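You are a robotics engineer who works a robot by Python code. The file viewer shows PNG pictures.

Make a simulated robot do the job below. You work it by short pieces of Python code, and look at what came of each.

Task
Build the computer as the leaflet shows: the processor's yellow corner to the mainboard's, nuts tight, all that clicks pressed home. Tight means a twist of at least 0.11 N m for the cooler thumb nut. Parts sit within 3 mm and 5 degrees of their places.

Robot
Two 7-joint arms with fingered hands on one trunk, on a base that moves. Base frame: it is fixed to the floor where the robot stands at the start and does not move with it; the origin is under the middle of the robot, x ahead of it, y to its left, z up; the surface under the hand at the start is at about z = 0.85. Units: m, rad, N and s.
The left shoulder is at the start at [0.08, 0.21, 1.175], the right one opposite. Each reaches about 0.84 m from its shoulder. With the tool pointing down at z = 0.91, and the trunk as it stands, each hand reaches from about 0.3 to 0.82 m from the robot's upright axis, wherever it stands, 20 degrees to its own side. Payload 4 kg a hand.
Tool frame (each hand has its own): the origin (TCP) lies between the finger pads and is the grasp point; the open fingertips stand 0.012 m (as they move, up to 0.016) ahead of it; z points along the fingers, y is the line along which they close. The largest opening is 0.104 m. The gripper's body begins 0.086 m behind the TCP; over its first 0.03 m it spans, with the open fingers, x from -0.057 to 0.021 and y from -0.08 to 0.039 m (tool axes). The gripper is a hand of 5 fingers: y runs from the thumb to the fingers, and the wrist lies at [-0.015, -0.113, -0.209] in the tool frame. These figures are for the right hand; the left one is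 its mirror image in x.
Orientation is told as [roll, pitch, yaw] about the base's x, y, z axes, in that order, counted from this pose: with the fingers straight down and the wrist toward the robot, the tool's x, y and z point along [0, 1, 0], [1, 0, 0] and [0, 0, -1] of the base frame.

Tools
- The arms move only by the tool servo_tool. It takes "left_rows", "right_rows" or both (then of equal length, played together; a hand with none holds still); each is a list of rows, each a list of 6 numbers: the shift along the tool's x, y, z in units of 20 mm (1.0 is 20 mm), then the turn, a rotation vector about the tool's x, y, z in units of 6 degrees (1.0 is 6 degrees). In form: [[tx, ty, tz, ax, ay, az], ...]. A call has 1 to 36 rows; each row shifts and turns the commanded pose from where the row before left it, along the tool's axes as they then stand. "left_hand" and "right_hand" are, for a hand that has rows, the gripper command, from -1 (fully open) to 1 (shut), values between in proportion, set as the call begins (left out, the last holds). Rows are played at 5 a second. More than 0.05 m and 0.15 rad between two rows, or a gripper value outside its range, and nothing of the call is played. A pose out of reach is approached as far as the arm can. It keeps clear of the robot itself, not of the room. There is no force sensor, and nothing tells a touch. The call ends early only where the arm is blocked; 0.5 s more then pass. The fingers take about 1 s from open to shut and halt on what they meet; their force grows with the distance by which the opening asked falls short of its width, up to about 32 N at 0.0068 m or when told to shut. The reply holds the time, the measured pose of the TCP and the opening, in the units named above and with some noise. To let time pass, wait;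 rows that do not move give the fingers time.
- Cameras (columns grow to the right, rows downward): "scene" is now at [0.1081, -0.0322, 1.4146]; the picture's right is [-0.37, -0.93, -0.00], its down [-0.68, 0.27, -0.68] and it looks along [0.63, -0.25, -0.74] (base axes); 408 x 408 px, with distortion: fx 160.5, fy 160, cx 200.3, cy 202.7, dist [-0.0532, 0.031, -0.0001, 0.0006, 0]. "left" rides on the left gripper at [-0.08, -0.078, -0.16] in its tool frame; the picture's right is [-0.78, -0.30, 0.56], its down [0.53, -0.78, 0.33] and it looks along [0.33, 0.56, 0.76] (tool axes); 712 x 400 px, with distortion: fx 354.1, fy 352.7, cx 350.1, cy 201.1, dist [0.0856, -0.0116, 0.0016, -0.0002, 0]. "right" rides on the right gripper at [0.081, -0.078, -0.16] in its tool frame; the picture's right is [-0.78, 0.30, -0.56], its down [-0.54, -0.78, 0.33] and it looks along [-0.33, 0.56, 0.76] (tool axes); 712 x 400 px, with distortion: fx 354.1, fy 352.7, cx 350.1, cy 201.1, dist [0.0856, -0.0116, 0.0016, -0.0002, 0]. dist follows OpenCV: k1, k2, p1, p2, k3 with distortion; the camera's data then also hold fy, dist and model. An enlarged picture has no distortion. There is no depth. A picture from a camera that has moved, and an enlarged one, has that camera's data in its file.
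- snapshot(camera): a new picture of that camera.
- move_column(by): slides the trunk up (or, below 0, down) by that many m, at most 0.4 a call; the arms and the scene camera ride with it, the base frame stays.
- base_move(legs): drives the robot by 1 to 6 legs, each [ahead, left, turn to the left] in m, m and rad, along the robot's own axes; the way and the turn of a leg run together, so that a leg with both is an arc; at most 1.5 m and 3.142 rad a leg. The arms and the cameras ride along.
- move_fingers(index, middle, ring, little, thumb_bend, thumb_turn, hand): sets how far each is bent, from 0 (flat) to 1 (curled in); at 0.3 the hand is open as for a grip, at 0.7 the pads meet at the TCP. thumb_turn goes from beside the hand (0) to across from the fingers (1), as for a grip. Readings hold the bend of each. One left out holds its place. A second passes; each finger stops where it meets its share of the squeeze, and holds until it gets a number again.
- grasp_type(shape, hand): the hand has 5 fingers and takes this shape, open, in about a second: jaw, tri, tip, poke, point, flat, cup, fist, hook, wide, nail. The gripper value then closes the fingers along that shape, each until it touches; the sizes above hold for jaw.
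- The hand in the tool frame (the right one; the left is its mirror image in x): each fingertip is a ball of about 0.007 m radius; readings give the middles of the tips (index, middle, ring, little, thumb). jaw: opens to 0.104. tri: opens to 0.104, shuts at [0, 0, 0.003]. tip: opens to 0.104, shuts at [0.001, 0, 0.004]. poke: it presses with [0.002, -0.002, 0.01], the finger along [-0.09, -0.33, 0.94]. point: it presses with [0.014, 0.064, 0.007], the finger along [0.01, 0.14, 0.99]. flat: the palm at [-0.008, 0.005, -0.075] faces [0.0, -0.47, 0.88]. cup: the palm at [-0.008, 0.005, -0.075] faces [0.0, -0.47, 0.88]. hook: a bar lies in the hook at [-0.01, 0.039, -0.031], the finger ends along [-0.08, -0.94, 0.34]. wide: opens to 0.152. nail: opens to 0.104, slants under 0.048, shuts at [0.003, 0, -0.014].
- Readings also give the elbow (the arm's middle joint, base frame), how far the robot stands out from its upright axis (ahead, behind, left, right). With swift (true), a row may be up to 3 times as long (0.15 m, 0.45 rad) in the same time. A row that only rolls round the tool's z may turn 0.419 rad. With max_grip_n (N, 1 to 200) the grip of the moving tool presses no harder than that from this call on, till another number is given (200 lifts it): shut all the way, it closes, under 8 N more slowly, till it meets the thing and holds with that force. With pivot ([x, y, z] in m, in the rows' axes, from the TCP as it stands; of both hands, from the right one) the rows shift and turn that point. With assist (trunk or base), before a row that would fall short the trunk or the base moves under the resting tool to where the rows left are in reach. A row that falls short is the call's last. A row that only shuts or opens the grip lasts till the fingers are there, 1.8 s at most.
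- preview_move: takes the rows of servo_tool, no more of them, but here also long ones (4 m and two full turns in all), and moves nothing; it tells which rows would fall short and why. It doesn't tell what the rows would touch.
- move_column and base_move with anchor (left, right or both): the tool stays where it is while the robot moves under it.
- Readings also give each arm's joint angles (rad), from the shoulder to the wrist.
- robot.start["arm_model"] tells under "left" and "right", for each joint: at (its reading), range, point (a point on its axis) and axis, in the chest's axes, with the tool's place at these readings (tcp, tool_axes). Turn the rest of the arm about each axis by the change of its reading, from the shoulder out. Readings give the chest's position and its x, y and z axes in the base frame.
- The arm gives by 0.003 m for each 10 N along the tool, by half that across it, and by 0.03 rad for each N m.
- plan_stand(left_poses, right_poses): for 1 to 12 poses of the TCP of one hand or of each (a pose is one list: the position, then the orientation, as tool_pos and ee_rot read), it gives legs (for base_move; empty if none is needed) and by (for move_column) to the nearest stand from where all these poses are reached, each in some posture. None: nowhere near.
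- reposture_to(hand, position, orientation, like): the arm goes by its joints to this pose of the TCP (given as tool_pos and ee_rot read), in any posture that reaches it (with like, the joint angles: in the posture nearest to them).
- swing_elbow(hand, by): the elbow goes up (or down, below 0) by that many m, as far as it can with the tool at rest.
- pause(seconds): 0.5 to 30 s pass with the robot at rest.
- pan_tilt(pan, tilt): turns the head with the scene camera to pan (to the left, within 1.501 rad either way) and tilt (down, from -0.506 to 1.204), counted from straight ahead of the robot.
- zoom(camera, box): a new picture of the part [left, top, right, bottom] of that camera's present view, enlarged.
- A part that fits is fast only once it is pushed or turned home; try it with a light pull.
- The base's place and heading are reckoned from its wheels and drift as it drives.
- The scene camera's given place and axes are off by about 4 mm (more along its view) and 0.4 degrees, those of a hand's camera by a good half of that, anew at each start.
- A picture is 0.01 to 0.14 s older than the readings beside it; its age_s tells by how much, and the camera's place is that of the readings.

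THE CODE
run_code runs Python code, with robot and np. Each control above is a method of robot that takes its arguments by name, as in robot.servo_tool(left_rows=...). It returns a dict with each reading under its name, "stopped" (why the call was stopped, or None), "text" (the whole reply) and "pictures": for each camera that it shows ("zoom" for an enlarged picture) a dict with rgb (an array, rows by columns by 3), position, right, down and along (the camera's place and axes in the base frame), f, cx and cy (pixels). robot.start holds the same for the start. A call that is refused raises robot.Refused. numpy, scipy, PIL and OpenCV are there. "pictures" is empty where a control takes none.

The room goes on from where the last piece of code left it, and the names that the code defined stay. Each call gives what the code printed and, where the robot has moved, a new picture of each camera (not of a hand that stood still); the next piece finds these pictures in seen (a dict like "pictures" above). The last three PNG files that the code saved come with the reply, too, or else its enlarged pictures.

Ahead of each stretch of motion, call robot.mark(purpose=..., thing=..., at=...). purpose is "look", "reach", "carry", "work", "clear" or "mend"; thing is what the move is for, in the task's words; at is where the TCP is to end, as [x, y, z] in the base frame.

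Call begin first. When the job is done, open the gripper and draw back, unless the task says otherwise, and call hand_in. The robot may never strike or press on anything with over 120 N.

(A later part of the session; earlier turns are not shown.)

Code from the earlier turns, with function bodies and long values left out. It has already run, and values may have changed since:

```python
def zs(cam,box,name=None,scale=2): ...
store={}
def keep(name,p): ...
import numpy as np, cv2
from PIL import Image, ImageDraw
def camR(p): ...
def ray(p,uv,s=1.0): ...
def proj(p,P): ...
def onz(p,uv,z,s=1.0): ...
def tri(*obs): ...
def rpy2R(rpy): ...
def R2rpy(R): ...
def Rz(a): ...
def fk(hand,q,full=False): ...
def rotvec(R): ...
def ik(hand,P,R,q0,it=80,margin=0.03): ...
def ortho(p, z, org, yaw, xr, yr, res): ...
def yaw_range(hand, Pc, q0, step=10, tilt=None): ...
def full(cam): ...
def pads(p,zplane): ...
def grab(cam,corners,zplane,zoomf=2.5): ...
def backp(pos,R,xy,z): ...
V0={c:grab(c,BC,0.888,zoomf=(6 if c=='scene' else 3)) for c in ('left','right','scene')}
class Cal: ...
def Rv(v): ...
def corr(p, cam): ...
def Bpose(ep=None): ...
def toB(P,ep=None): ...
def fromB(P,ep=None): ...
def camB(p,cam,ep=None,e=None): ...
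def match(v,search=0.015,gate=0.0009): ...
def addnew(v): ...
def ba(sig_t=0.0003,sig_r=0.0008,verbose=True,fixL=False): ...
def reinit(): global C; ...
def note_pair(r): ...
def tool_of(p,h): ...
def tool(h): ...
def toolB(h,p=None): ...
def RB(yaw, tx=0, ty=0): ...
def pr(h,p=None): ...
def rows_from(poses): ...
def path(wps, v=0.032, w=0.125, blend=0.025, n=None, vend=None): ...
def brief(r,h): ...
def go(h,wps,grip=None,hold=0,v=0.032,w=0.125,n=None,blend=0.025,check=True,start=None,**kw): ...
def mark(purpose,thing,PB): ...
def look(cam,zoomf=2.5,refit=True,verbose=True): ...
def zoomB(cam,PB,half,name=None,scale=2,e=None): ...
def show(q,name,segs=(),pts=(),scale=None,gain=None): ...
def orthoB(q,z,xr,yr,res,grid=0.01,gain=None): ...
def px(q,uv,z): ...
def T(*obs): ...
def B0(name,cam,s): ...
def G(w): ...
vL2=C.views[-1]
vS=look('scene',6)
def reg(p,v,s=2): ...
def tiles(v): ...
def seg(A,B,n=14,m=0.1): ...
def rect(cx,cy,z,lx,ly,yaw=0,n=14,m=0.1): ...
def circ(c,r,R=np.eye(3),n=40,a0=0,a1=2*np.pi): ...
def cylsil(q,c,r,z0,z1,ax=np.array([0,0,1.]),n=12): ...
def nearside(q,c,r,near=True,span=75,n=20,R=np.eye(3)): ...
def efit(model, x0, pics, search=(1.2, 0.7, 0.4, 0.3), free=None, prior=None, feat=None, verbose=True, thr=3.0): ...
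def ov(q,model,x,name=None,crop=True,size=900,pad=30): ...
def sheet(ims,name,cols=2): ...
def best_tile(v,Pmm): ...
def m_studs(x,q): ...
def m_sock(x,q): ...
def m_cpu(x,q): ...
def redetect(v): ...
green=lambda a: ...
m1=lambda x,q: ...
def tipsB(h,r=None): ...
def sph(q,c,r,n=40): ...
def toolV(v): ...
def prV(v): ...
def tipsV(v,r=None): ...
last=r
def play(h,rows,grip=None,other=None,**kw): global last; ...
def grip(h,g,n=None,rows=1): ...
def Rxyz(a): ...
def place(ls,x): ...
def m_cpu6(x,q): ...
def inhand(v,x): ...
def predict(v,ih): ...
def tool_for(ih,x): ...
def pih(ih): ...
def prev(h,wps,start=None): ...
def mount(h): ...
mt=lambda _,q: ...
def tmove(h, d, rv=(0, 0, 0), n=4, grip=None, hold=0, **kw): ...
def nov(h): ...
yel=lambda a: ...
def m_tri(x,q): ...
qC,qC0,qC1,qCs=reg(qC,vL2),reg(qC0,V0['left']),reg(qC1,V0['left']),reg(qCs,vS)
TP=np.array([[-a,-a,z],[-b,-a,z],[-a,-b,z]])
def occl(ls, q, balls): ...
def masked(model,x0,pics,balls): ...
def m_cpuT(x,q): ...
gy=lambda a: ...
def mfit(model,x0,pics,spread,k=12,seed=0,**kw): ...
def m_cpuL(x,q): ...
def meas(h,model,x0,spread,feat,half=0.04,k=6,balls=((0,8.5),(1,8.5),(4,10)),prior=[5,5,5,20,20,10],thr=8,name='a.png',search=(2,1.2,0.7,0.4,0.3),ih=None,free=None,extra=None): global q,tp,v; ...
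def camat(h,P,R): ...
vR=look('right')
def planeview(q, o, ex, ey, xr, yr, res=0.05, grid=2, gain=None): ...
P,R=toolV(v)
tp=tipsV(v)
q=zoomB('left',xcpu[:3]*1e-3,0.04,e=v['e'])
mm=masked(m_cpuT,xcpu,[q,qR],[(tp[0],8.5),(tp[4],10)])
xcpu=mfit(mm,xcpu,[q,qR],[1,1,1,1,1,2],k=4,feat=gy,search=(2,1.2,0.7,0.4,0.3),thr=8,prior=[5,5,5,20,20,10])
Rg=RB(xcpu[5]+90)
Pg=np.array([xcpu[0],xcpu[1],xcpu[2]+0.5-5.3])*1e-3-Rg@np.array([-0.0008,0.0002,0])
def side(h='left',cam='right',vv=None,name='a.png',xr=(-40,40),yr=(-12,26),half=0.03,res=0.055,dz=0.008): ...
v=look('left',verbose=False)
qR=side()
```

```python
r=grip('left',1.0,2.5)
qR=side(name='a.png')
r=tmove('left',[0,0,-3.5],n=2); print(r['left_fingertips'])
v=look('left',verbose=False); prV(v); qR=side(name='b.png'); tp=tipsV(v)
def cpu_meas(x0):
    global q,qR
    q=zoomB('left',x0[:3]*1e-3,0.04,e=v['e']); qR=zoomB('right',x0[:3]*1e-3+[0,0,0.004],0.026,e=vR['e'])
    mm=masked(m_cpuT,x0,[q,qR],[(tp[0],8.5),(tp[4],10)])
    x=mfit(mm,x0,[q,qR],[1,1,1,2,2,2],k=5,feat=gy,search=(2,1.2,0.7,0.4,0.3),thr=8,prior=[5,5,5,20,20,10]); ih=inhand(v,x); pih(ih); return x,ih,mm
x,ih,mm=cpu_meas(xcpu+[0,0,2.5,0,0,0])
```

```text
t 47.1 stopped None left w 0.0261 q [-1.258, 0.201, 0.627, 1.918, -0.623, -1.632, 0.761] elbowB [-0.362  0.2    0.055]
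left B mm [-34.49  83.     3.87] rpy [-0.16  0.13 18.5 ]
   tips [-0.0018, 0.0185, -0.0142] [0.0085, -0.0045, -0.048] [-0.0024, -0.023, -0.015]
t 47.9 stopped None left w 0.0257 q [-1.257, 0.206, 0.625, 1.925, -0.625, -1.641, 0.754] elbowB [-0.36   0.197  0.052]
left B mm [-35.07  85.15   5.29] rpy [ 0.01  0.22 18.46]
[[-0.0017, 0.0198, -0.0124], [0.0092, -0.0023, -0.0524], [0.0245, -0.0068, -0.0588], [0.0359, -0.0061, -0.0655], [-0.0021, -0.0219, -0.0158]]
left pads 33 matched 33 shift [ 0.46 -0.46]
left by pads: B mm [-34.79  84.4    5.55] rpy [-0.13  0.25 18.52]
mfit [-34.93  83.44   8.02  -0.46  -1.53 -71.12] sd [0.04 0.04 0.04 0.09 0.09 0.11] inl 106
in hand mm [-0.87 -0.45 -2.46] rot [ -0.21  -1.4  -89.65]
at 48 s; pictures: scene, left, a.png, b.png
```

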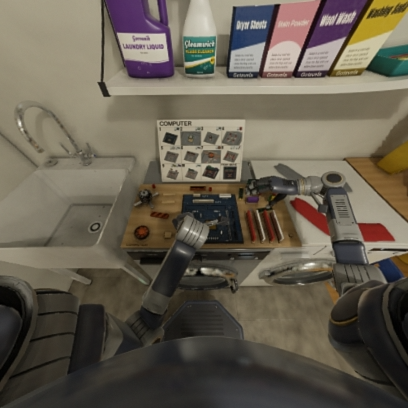

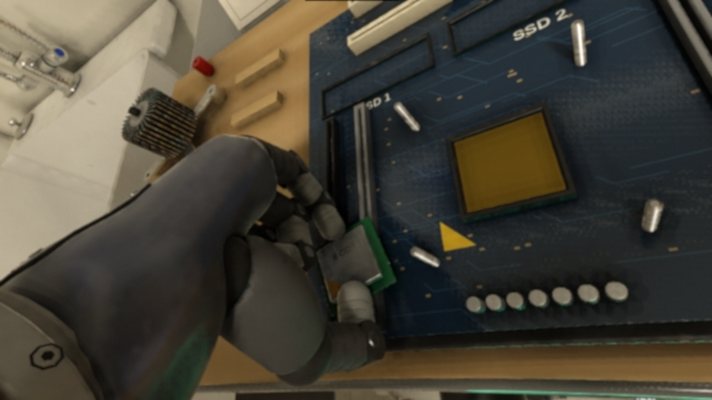

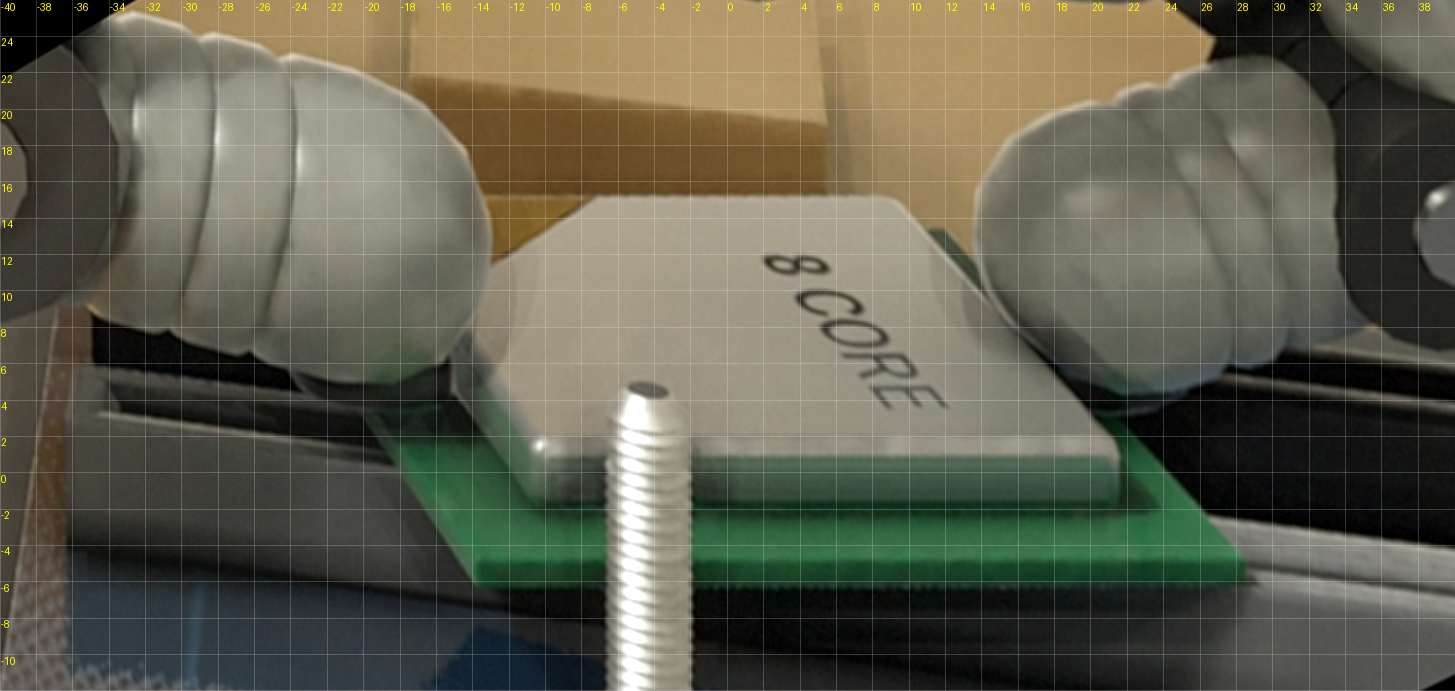

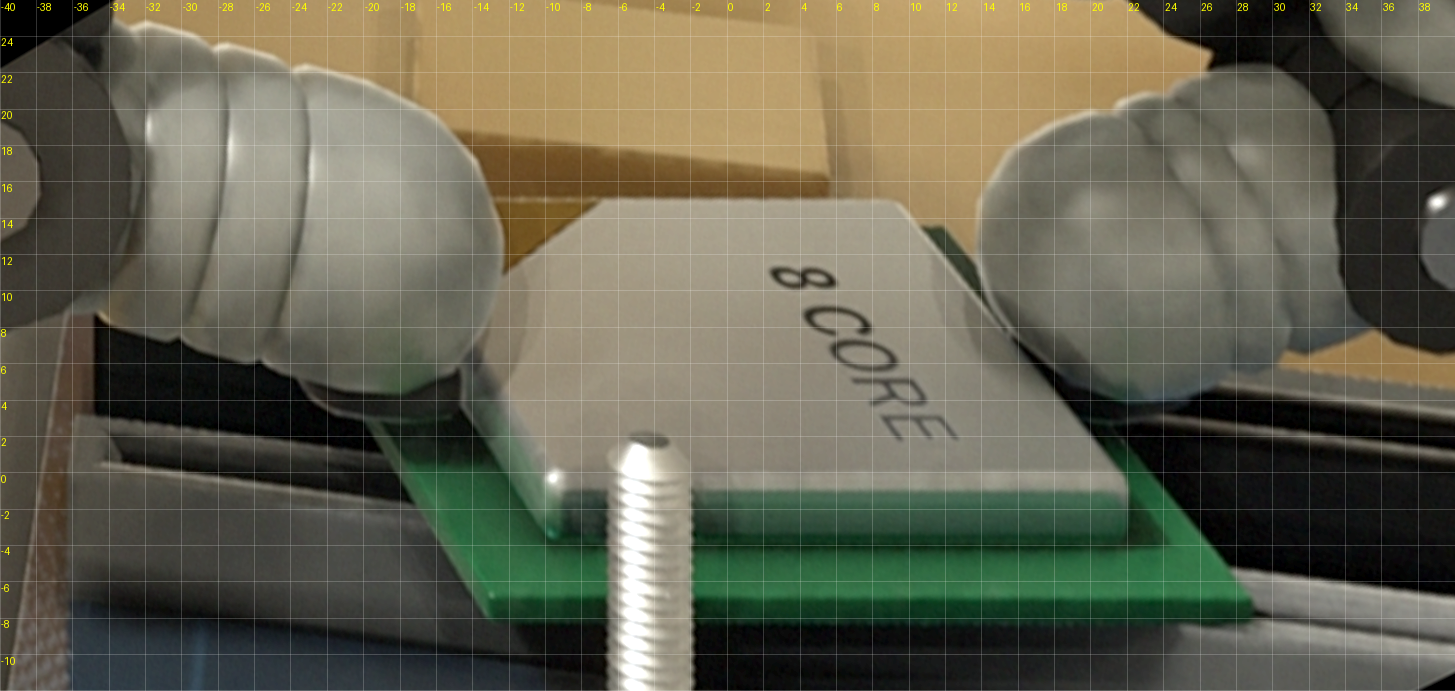

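```python
def cpu_meas(x0,name=None,sp=[1,1,1,4,4,2]):
    global q,qR
    q=zoomB('left',x0[:3]*1e-3,0.04,e=v['e']); qR=zoomB('right',x0[:3]*1e-3+[0,0,0.004],0.026,e=vR['e'])
    mm=masked(m_cpuT,x0,[q,qR],[(tp[0],8.5),(tp[4],10)])
    x=mfit(mm,x0,[q,qR],sp,k=8,feat=gy,search=(2,1.2,0.7,0.4,0.3),thr=8,prior=[5,5,5,20,20,10]); ih=inhand(v,x); pih(ih)
    if name: sheet([ov(q,mm,x,size=700),ov(qR,mm,x,size=800)],name)
    return x,ih
x,ih=cpu_meas(np.array([-34.5,83.3,9.5,0,3,-71.3]))
r=tmove('left',[0,0,-4],n=2); print(r['left_fingertips'])
v=look('left',verbose=False); prV(v); qR=side(name='b.png'); tp=tipsV(v)
x,ih=cpu_meas(predict(v,ih),'a.png')
```

```text
mfit [-34.87  83.49   9.42   0.31   2.77 -71.88] sd [0.03 0.03 0.04 0.1  0.1  0.1 ] inl 112
in hand mm [-0.84 -0.38 -3.87] rot [  0.56   2.9  -90.38]
t 48.7 stopped None left w 0.0257 q [-1.253, 0.22, 0.623, 1.93, -0.632, -1.651, 0.742] elbowB [-0.359  0.194  0.051]
left B mm [-34.68  84.18  10.49] rpy [-0.18  0.25 18.48]
[[-0.0017, 0.0198, -0.0124], [0.0092, -0.0023, -0.0524], [0.0245, -0.0068, -0.0588], [0.0359, -0.0061, -0.0655], [-0.0021, -0.0219, -0.0158]]
left pads 35 matched 35 shift [-0.06 -0.44]
left by pads: B mm [-34.54  83.62  10.18] rpy [-0.2   0.22 18.52]
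mfit [-34.61  82.85  12.19  -0.57  -0.89 -70.93] sd [0.04 0.04 0.04 0.09 0.07 0.11] inl 106
in hand mm [-0.71 -0.32 -2.01] rot [ -0.35  -0.7  -89.46]
at 49 s; pictures: scene, left, b.png, a.png
```

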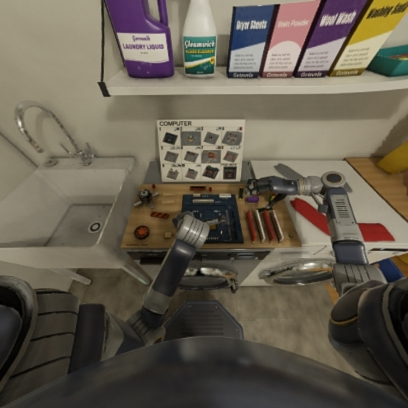

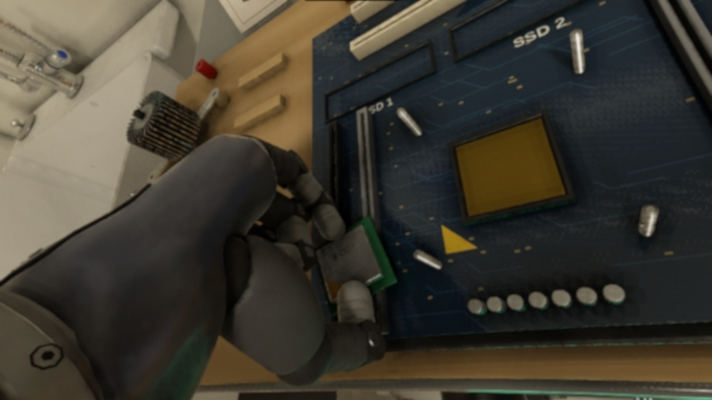

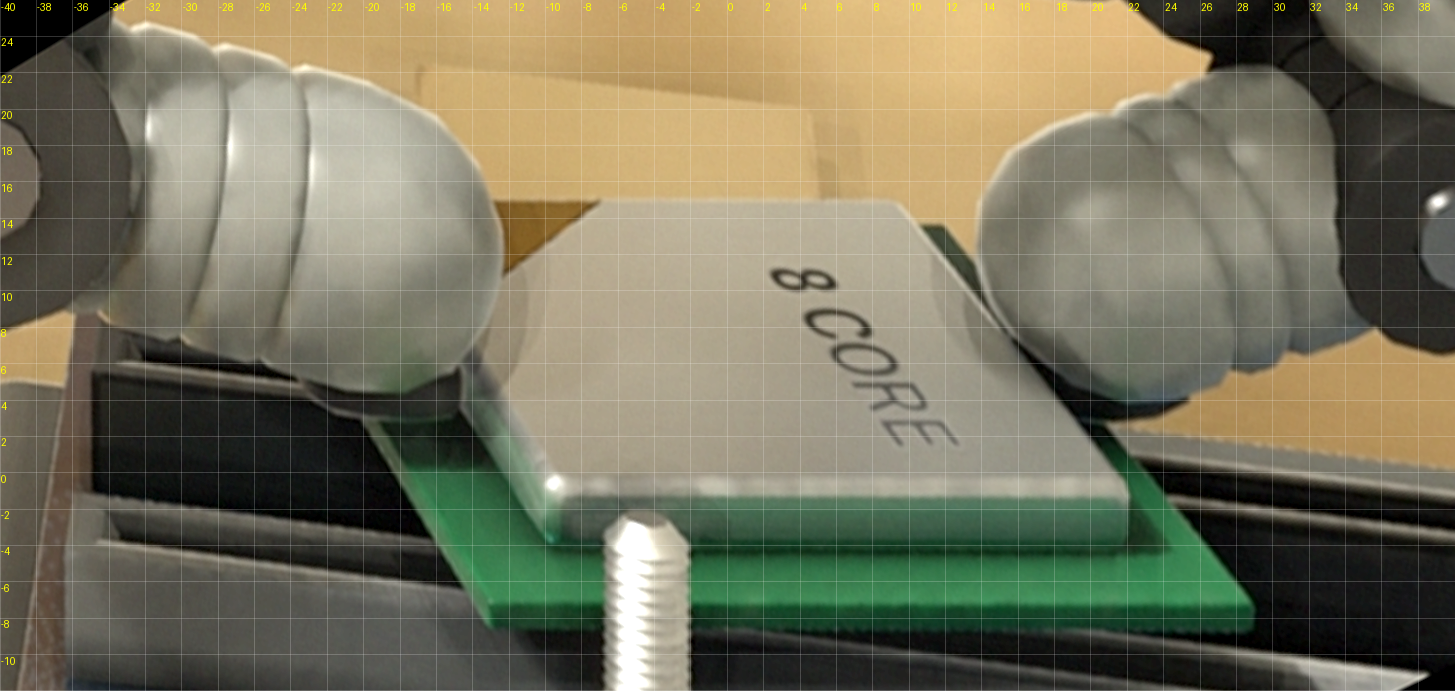

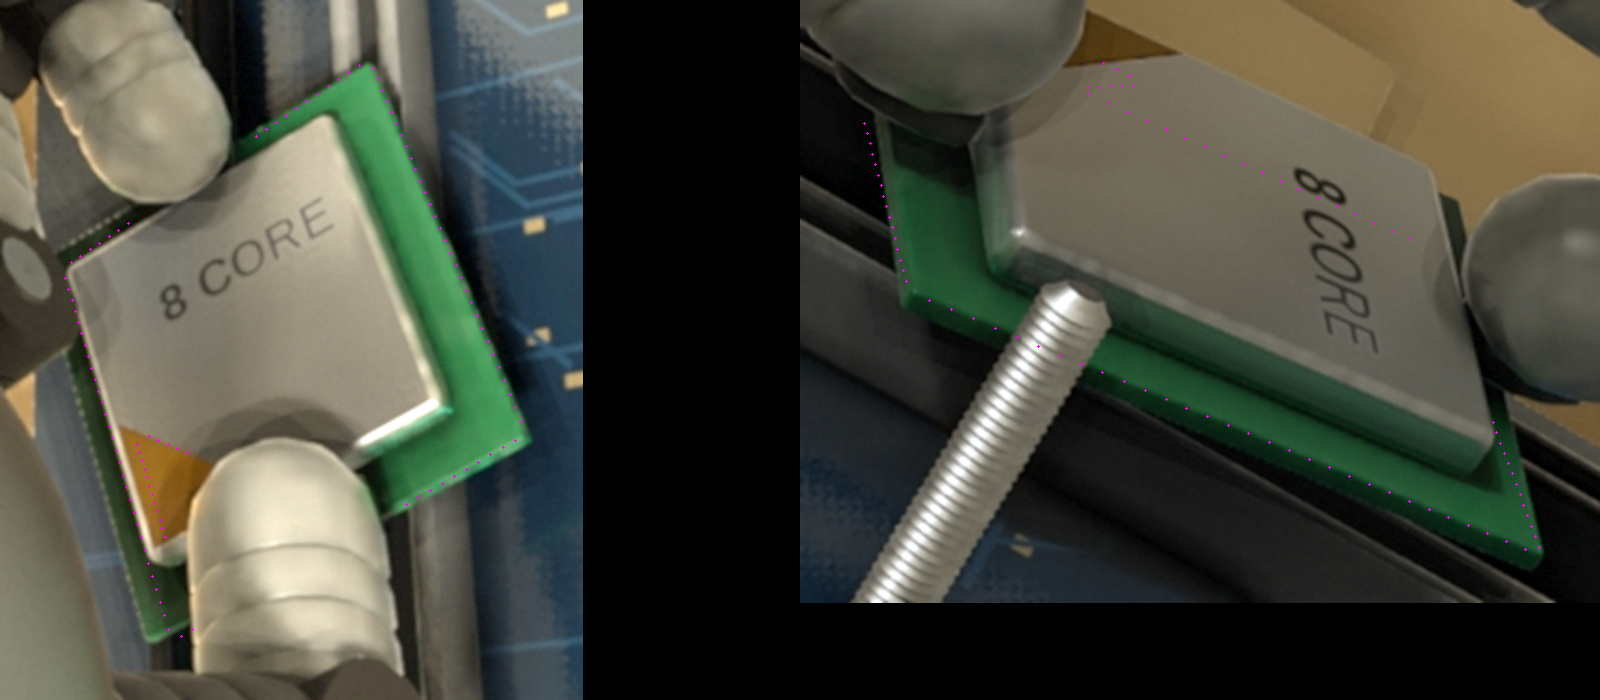

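```python
lib8=r'''
def hidden(P,cam,boxes):
    # boxes: (lo,hi) in the same frame as P and cam
    h=np.zeros(len(P),bool); d=cam-P; d=np.where(abs(d)<1e-9,1e-9,d)
    for lo,hi in boxes:
        t0=(np.array(lo)-P)/d; t1=(np.array(hi)-P)/d
        a=np.minimum(t0,t1).max(1); b=np.maximum(t0,t1).min(1); h|=(b>np.maximum(a,0))&(a<1)
    return h
def vis_model(lines,boxes,x0,pics,balls=(),sel=None):
    # lines in the part's frame; keeps for each picture the points that it can see at pose x0
    mk={}; R=Rxyz(x0[3:6])
    for qq in pics:
        cam=(qq['position']*1e3-x0[:3])@R; qm=dict(qq); qm['position']=qq['position']*1e3
        ls=lines(cam) if callable(lines) else lines
        ob=occl(place(ls,x0),qm,balls)
        mk[id(qq['rgb'])]=[l[o&~hidden(l,cam,boxes)] for l,o in zip(ls,ob)]
        mk[id(qq['rgb'])]=[l for l in mk[id(qq['rgb'])] if len(l)>1]
    return lambda x,q: place(mk[id(q['rgb'])],x)
def farside(ls,cam):
    return [l for l in ls if (cam[:2]-l.mean(0)[:2])@l.mean(0)[:2]<0]
def nearsides(ls,cam):
    return [l for l in ls if (cam[:2]-l.mean(0)[:2])@l.mean(0)[:2]>0]
'''
exec(lib8)
qC,qC0,qC1,qCs=reg(qC,vL2),reg(qC0,V0['left']),reg(qC1,V0['left']),reg(qCs,vS)
xp=efit(m_cpu6,[-43.42,179.16,-6.84,0,0,0],[qC,qC0,qC1,qCs,reg(store['s_left'],V0['scene'])],feat=green,free=[0,1,2,5])
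xl=efit(lambda x,q:place(farside(rect(0,0,x[0],x[1],x[1]),q['position']-xp[:3]),xp),[4,31],[qC,qC0,qC1,qCs],search=(1,0.6,0.3))
def cpu_lines(cam):
    return farside(rect(0,0,0,40,40,n=30,m=0.03),cam)+nearsides(rect(0,0,-1.5,40,40,n=30,m=0.03),cam)+farside(rect(0,0,xl[0],xl[1],xl[1],n=24),cam)+[seg(TP[i],TP[(i+1)%3],12,0.12) for i in range(3)]
CPUBOX=[([-16.3,-16.3,0.2],[16.3,16.3,3.2])]
xx=efit(lambda x,q:place(farside(rect(0,0,0,x[4],x[4]),q['position']-xp[:3])+nearsides(rect(0,0,-x[5],x[4],x[4]),q['position']-xp[:3]),np.r_[x[:3],0,0,x[3]]),[-43.42,179.16,-6.3,0,40,1.5],[qC,qC0,qC1,qCs,reg(store['s_left'],V0['scene'])],feat=green)
```

```text
fit [-43.43 179.16  -6.81   0.     0.    -0.02] sd [0.02 0.02 0.07 0.05] n 462 inl 446
fit [ 4.1  30.77] sd [0.14 0.11] n 112 inl 108
fit [-43.42 179.17  -6.65  -0.03  39.96   0.58] sd [0.04 0.04 0.15 0.07 0.07 0.22] n 269 inl 267
at 49 s; pictures: none, as the robot has not moved
```

```python
def cpu_lines(cam):
    return rect(0,0,0,40,40,n=30,m=0.03)+farside(rect(0,0,xl[0],xl[1],xl[1],n=24),cam)+[seg(TP[i],TP[(i+1)%3],12,0.12) for i in range(3)]
def cpu_meas(x0,name=None,sp=[0.7,0.7,0.7,2,3,1]):
    global q,qR
    q=zoomB('left',x0[:3]*1e-3,0.04,e=v['e']); qR=zoomB('right',x0[:3]*1e-3+[0,0,0.004],0.026,e=vR['e'])
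    mm=vis_model(cpu_lines,CPUBOX,x0,[q,qR],[(tp[0],9),(tp[4],10.5)])
    x=mfit(mm,x0,[q,qR],sp,k=8,feat=gy,search=(1.5,1.0,0.6,0.4,0.3),thr=8,prior=[5,5,5,20,20,10]); ih=inhand(v,x); pih(ih)
    if name: sheet([ov(q,mm,x,size=700),ov(qR,mm,x,size=800)],name)
    return x,ih
x,ih=cpu_meas(np.array([-34.6,83,14,1,4,-71.5]),'a.png')
```

```text
mfit [-34.79  82.7   14.09   0.12   4.54 -71.74] sd [0.03 0.04 0.03 0.09 0.06 0.1 ] inl 128
in hand mm [-0.8  -0.55 -3.9 ] rot [  0.34   4.73 -90.25]
at 49 s; pictures: a.png
```

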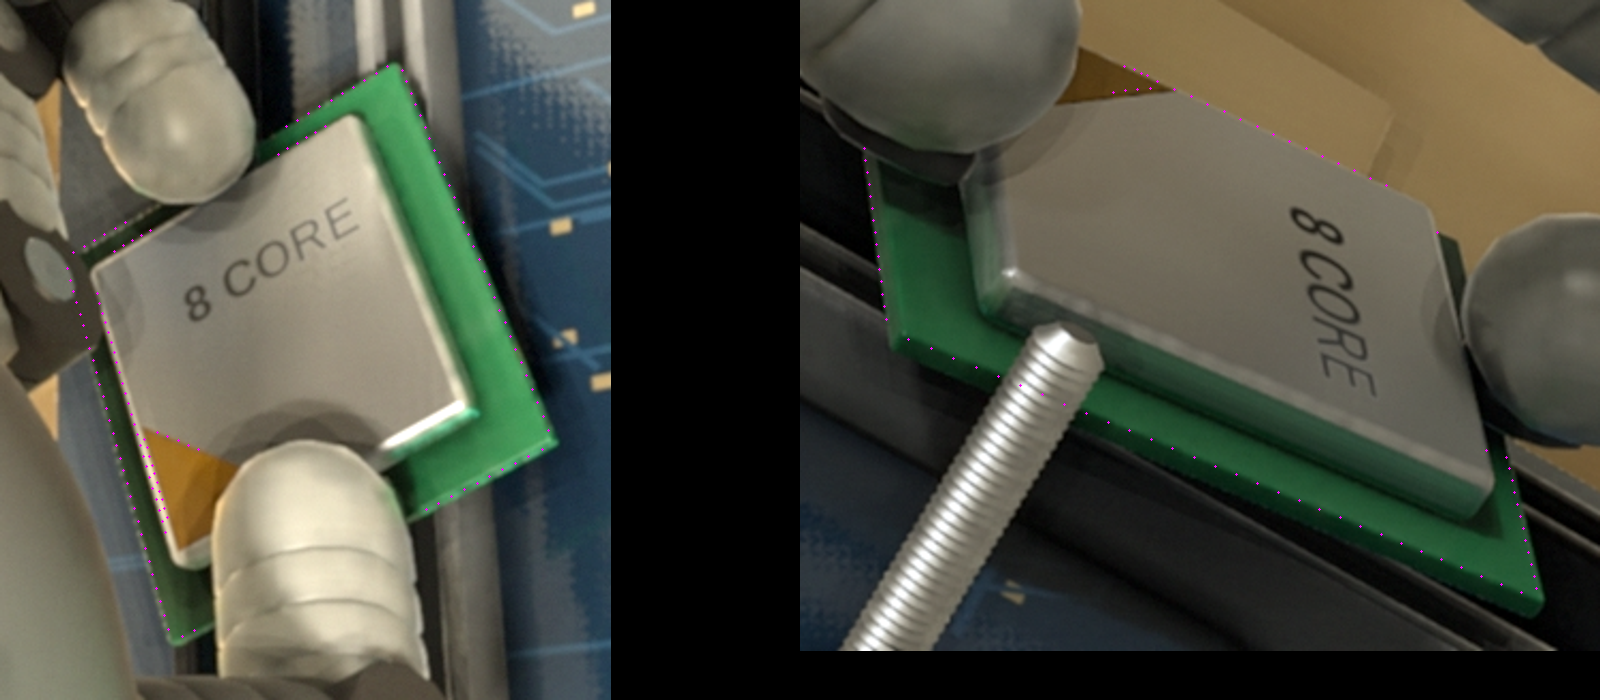

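```python
mark('carry','processor',tool_for(ih,[0,0,4,0,0,-90])[0])
w1=tool_for(ih,[-33,80,36,0,3,-73]); w2=tool_for(ih,[0,3,36,0,0,-90]); w3=tool_for(ih,[0,0,10,0,0,-90])
r=go('left',[w1,w2,w3],v=0.02,w=0.1,blend=0.008,start=toolV(v))
v=look('left',verbose=False); prV(v); tp=tipsV(v)
x,ih=cpu_meas(predict(v,ih),'a.png')
```

```text
t 50.9 stopped None left w 0.0255 q [-1.169, 0.358, 0.574, 1.749, -0.469, -1.447, 0.515] elbowB [-0.337  0.159  0.061]
left B mm [0.71 0.77 5.87] rpy [-4.37  0.4   0.23]
left pads 23 matched 23 shift [ 0.3  -0.08]
left by pads: B mm [0.86 0.33 6.09] rpy [-4.4   0.36  0.21]
mfit [  0.8    0.22   9.3   -0.71   5.06 -89.09] sd [0.03 0.02 0.02 0.11 0.05 0.09] inl 174
in hand mm [-0.36 -0.08 -3.19] rot [ -0.3    9.46 -89.26]
at 51 s; pictures: scene, left, a.png
```

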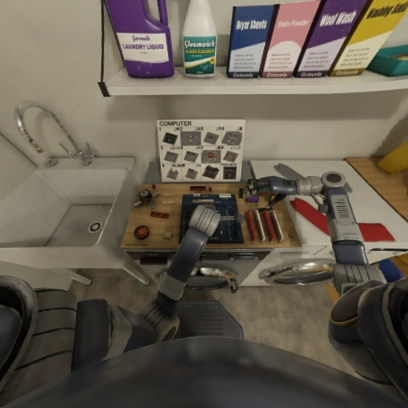

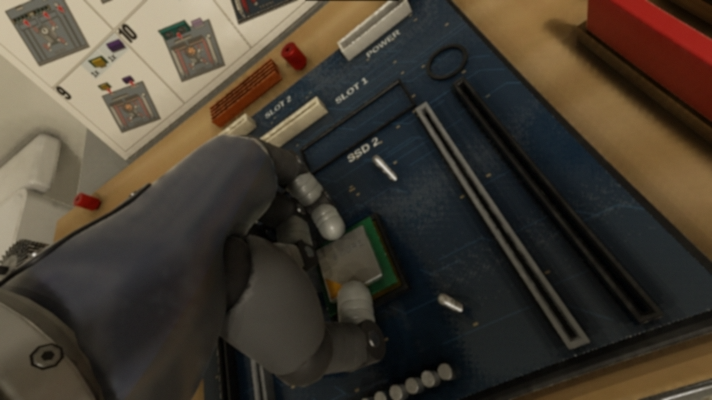

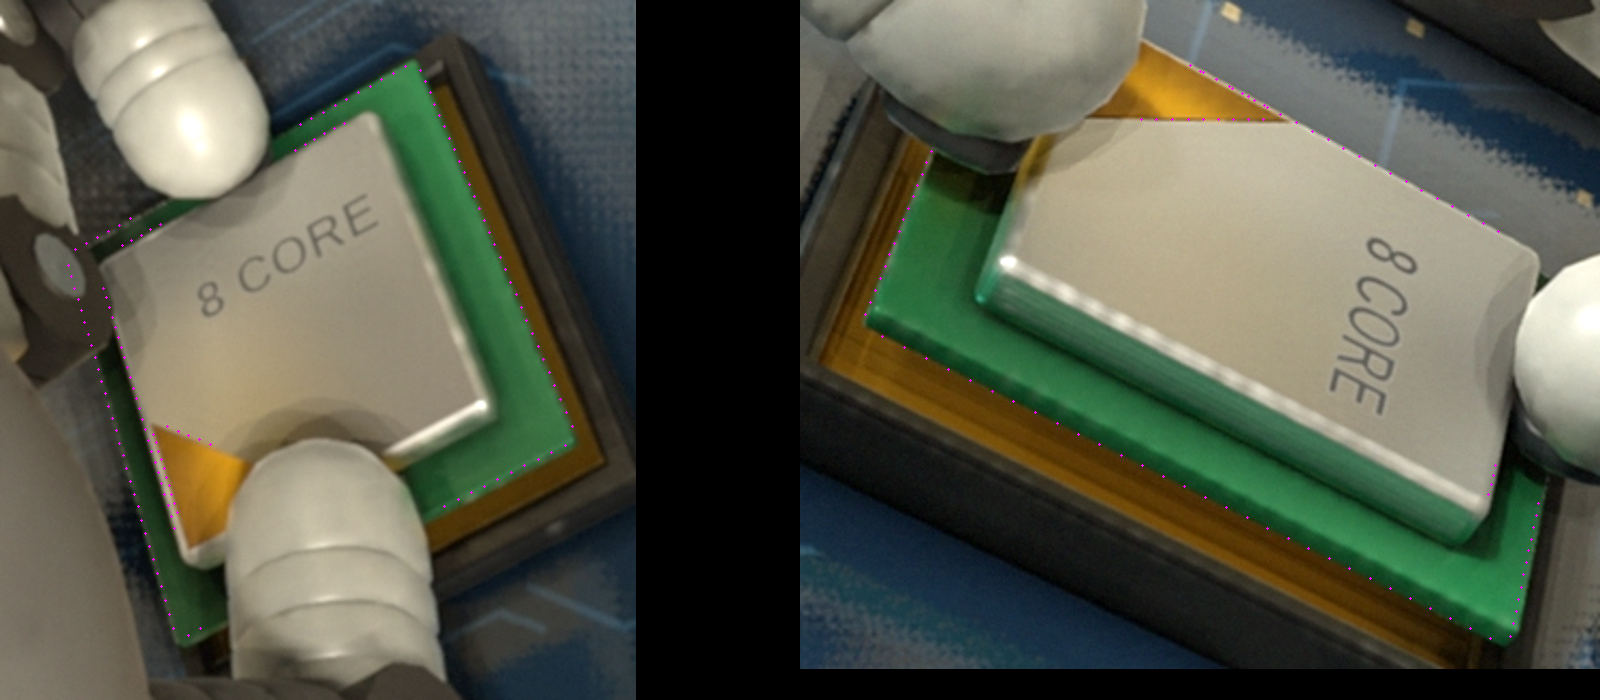

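```python
xa=x.copy(); xa[4]=3.8; ih=inhand(v,xa)
w1=tool_for(ih,[0,0,8.5,0,0,-90]); w2=tool_for(ih,[0,0,3.7,0,0,-90])
cur=toolV(v)
rows=rows_from([cur,w1,w1,tool_for(ih,[0,0,6,0,0,-90]),w2])
r=play('left',rows)
v=look('left',verbose=False); prV(v); tp=tipsV(v)
x,ih=cpu_meas(np.array([0,0,4,0,0,-90.]),'a.png')
```

```text
t 51.9 stopped None left w 0.0256 q [-1.171, 0.3, 0.593, 1.78, -0.384, -1.386, 0.529] elbowB [-0.344  0.175  0.056]
left B mm [-0.61  1.04  1.22] rpy [-8.33 -0.49 -0.68]
left pads 21 matched 21 shift [ 0.18 -0.27]
left by pads: B mm [-0.73  0.44  1.98] rpy [-8.29 -0.49 -0.68]
mfit [ -0.85   0.37   5.63  -0.63   1.5  -90.05] sd [0.02 0.02 0.02 0.1  0.04 0.09] inl 174
in hand mm [-0.6  -0.08 -3.6 ] rot [ -1.03   9.8  -89.38]
at 52 s; pictures: scene, left, a.png
```

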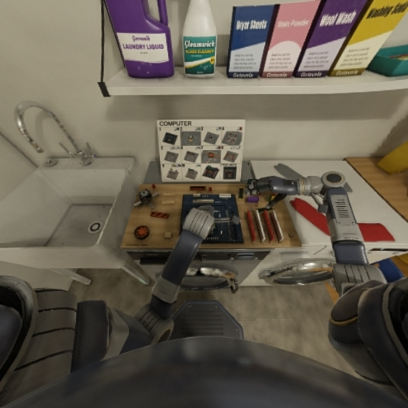

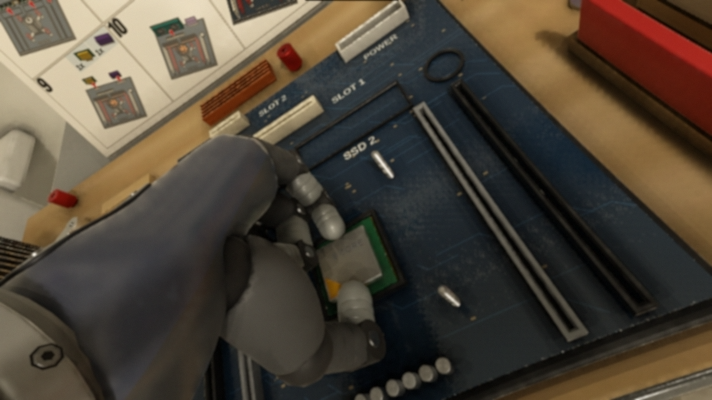

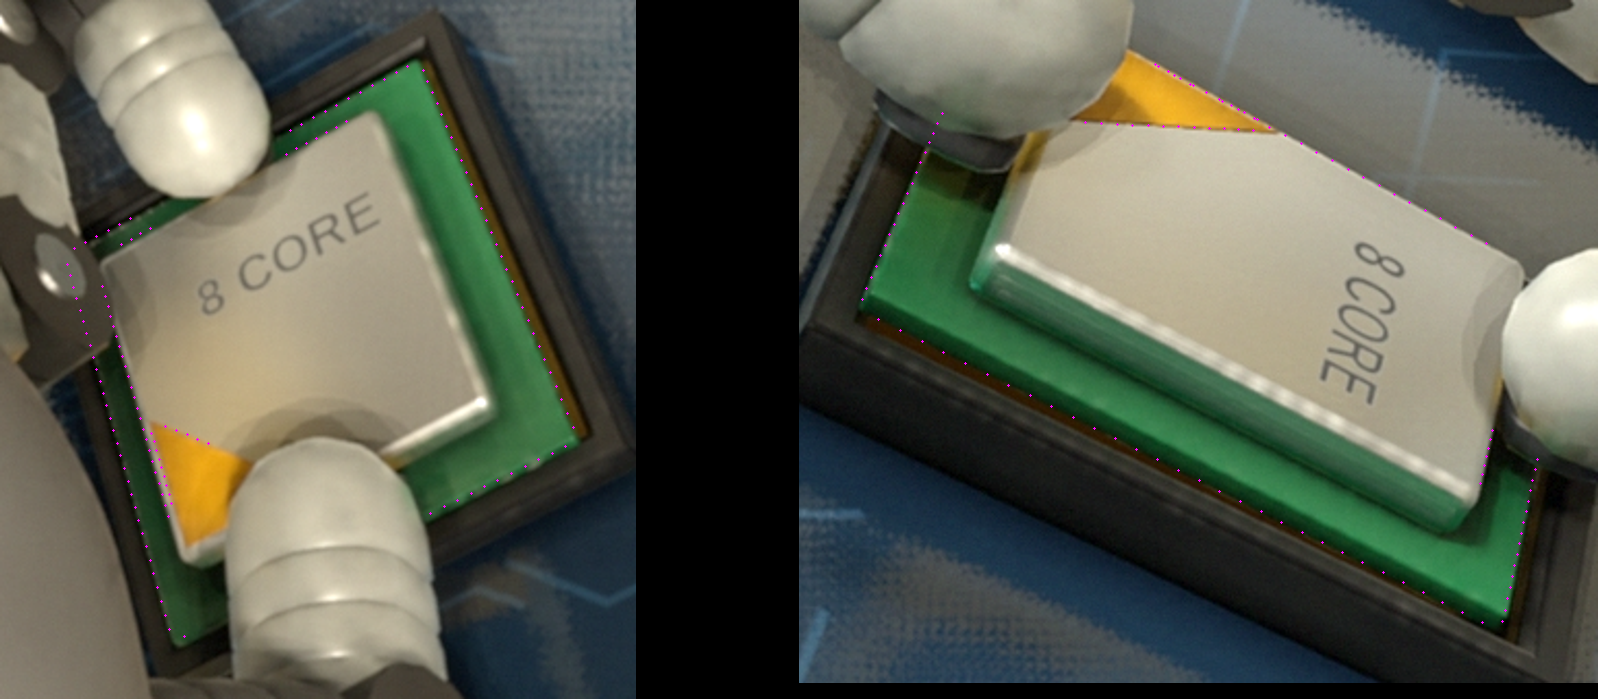

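```python
def bmove(h,d,n=2,grip=None,hold=0,dyaw=0,R=None,**kw):
    # straight move in the board's axes (mm)
    R=toolB(h)[1] if R is None else R
    return tmove(h,np.array(d,float)@R,np.array([0,0,dyaw])@R,n=n,grip=grip,hold=hold,**kw)
r=bmove('left',[0.9,-0.3,-1.6],n=2)
v=look('left',verbose=False); prV(v); tp=tipsV(v)
x,ih=cpu_meas(np.array([0,0,4.3,0,0,-90.]),'a.png')
```

```text
t 52.4 stopped None left w 0.0257 q [-1.168, 0.302, 0.593, 1.777, -0.384, -1.381, 0.527] elbowB [-0.344  0.175  0.056]
left B mm [-0.25 -0.7  -0.27] rpy [-8.28 -0.51 -0.69]
left pads 21 matched 21 shift [0.46 0.93]
left by pads: B mm [-0.14  0.38  0.23] rpy [-8.27 -0.47 -0.7 ]
mfit [ -0.58   0.12   5.15  -2.68  -0.58 -89.88] sd [0.02 0.02 0.02 0.07 0.05 0.07] inl 168
in hand mm [-0.97 -0.39 -4.84] rot [ -3.03   7.7  -89.17]
at 52 s; pictures: scene, a.png
```

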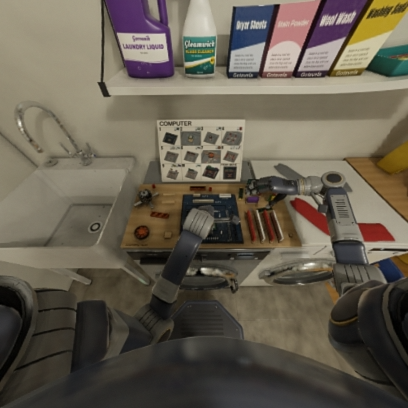

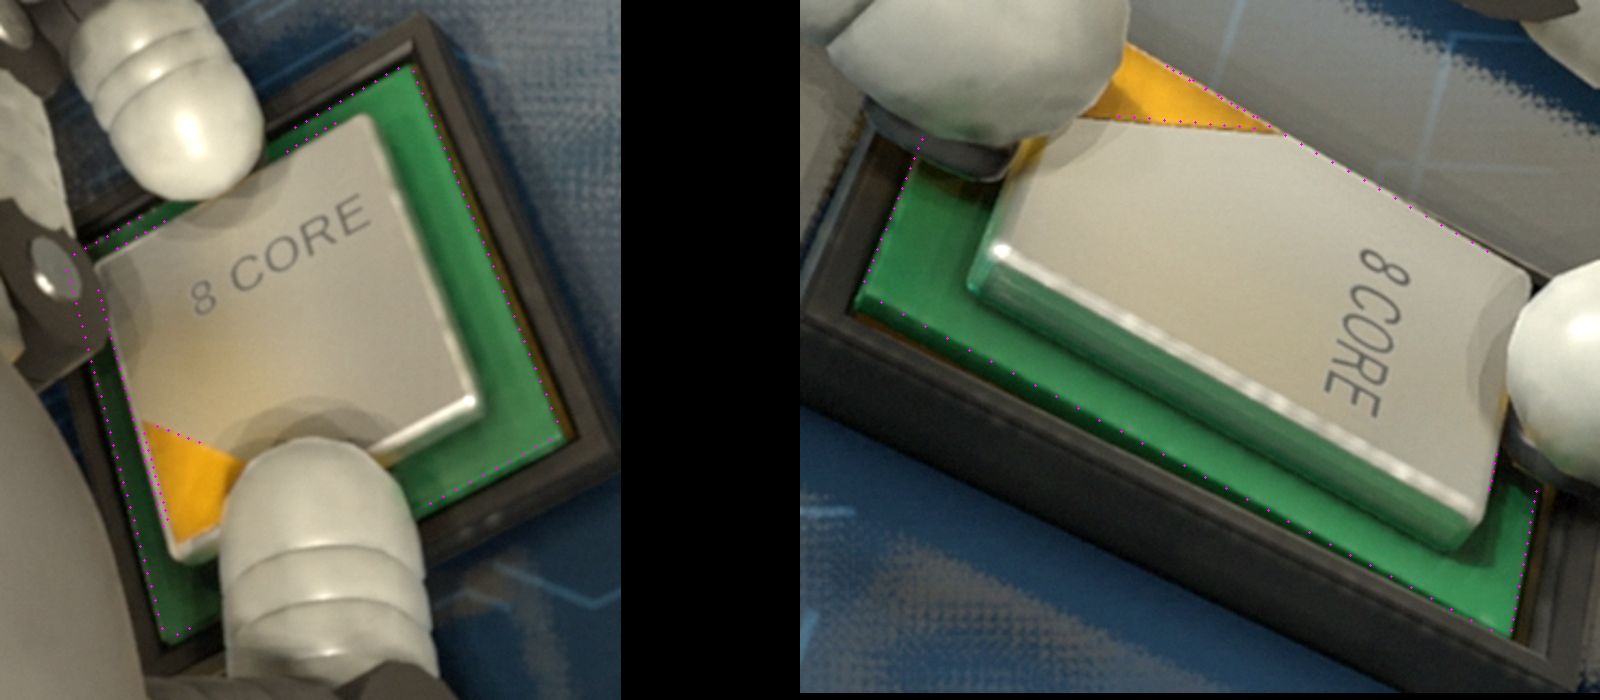

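```python
r=bmove('left',[0.9,0,-0.4],n=1,hold=1)
mark('clear','processor',[0,0,0.008])
r=bmove('left',[0,0,7],n=3,grip=G(0.036),max_grip_n=10)
v=look('left',verbose=False); prV(v); tp=tipsV(v)
x,ih=cpu_meas(np.array([0,0,4.0,0,0,-90.]),'a.png')
```

```text
t 52.9 stopped None left w 0.0261 q [-1.166, 0.302, 0.593, 1.772, -0.382, -1.375, 0.527] elbowB [-0.344  0.175  0.056]
left B mm [ 0.91  0.21 -1.3 ] rpy [-8.25 -0.56 -0.72]
t 54.0 stopped None left w 0.0349 q [-1.194, 0.321, 0.63, 1.782, -0.394, -1.391, 0.508] elbowB [-0.345  0.17   0.06 ]
left B mm [2.12 0.64 5.93] rpy [-8.22 -0.62 -0.67]
left pads 21 matched 21 shift [-1.34 -0.61]
left by pads: B mm [0.9  0.1  5.68] rpy [-8.28 -0.47 -0.71]
mfit [  0.75   0.44   3.89  -0.57  -0.61 -89.99] sd [0.01 0.03 0.03 0.07 0.06 0.05] inl 261
in hand mm [ 0.59 -0.17  1.72] rot [ -0.93   7.67 -89.27]
at 54 s; pictures: scene, left, a.png
```

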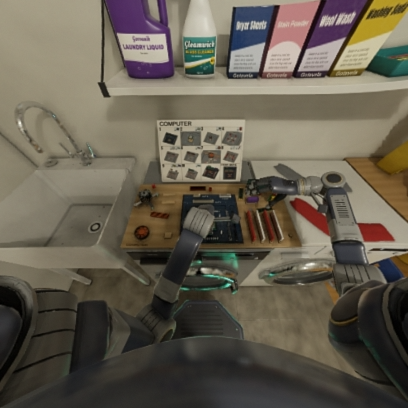

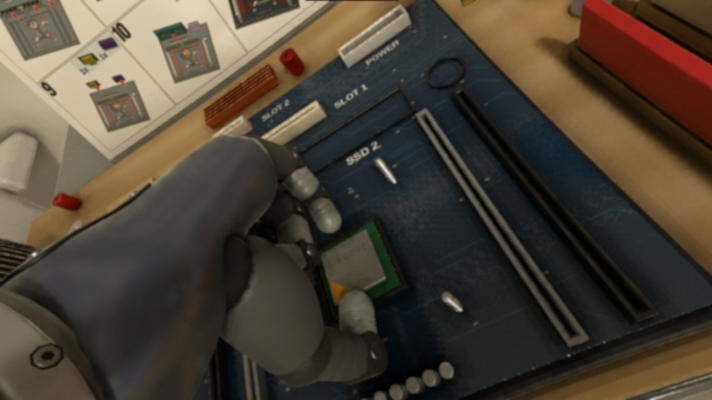

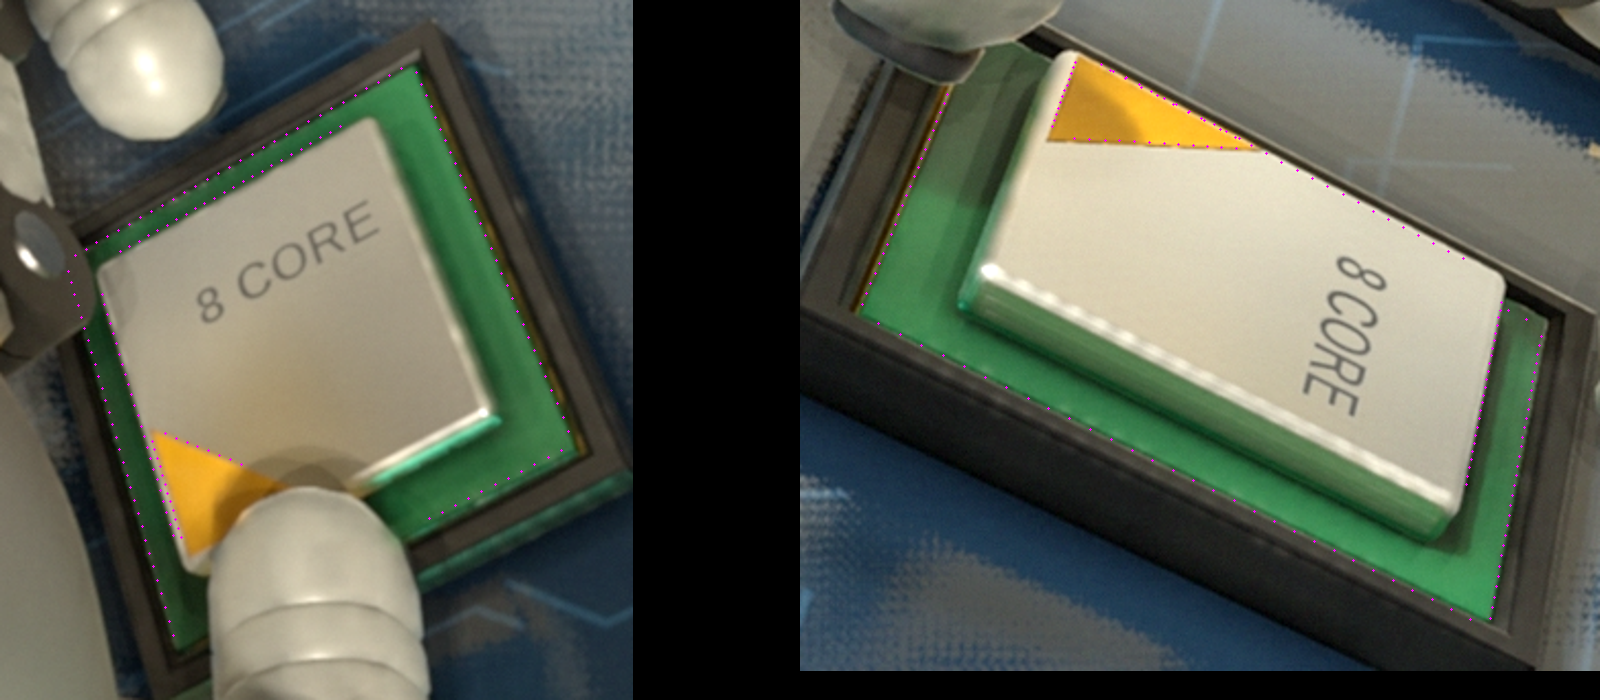

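```python
mark('work','processor',[0,0,-0.003])
r=go('left',[([0.001,0.0,0.0065],RB(0))],start=toolV(v),n=3,grip=G(0.004))
r=bmove('left',[0,0,-9.5],n=3)
v=look('left',verbose=False); prV(v); print(r['left_fingertips']); qR=side(name='b.png')
mark('reach','cooler',[0.10,0.22,0.11])
r=go('left',[([0.0,0.0,0.07],0),([0.09,0.22,0.115],0)],start=toolV(v),grip=-1,max_grip_n=200)
v=look('left',verbose=False); prV(v)
vS2=look('scene',6,verbose=False)
zoomB('left',[0.13,0.29,0.01],0.08,'a.png',e=v['e'])
```

```text
t 55.1 stopped None left w 0.0123 q [-1.199, 0.389, 0.574, 1.716, -0.557, -1.464, 0.499] elbowB [-0.338  0.152  0.068]
left B mm [1.72 1.02 6.41] rpy [-0.19 -0.32 -0.01]
t 56.4 stopped None left w 0.0044 q [-1.201, 0.377, 0.574, 1.702, -0.553, -1.44, 0.517] elbowB [-0.341  0.154  0.064]
left B mm [0.64 0.09 0.74] rpy [-0.31 -0.46 -0.12]
left pads 24 matched 24 shift [ 0.02 -0.88]
left by pads: B mm [ 1.23 -0.89 -0.34] rpy [-0.36 -0.49  0.02]
[[-0.004, 0.0065, -0.0163], [0.0087, -0.004, -0.0485], [0.0245, -0.0072, -0.0562], [0.0361, -0.0078, -0.0633], [-0.0037, -0.0084, -0.016]]
t 59.3 stopped None left w 0.0991 q [-0.572, 0.731, 0.724, 1.799, -0.361, -1.693, -0.337] elbowB [-0.213  0.133  0.116]
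left B mm [ 91.64 220.5  112.5 ] rpy [ 0.19  0.65 -0.05]
left pads 14 matched 14 shift [-0.46 -0.64]
left by pads: B mm [ 91.19 220.13 111.99] rpy [ 0.04  0.62 -0.08]
scene pads 58 matched 50 shift [0.21 0.28]
at 59 s; pictures: scene, left, b.png, a.png
```

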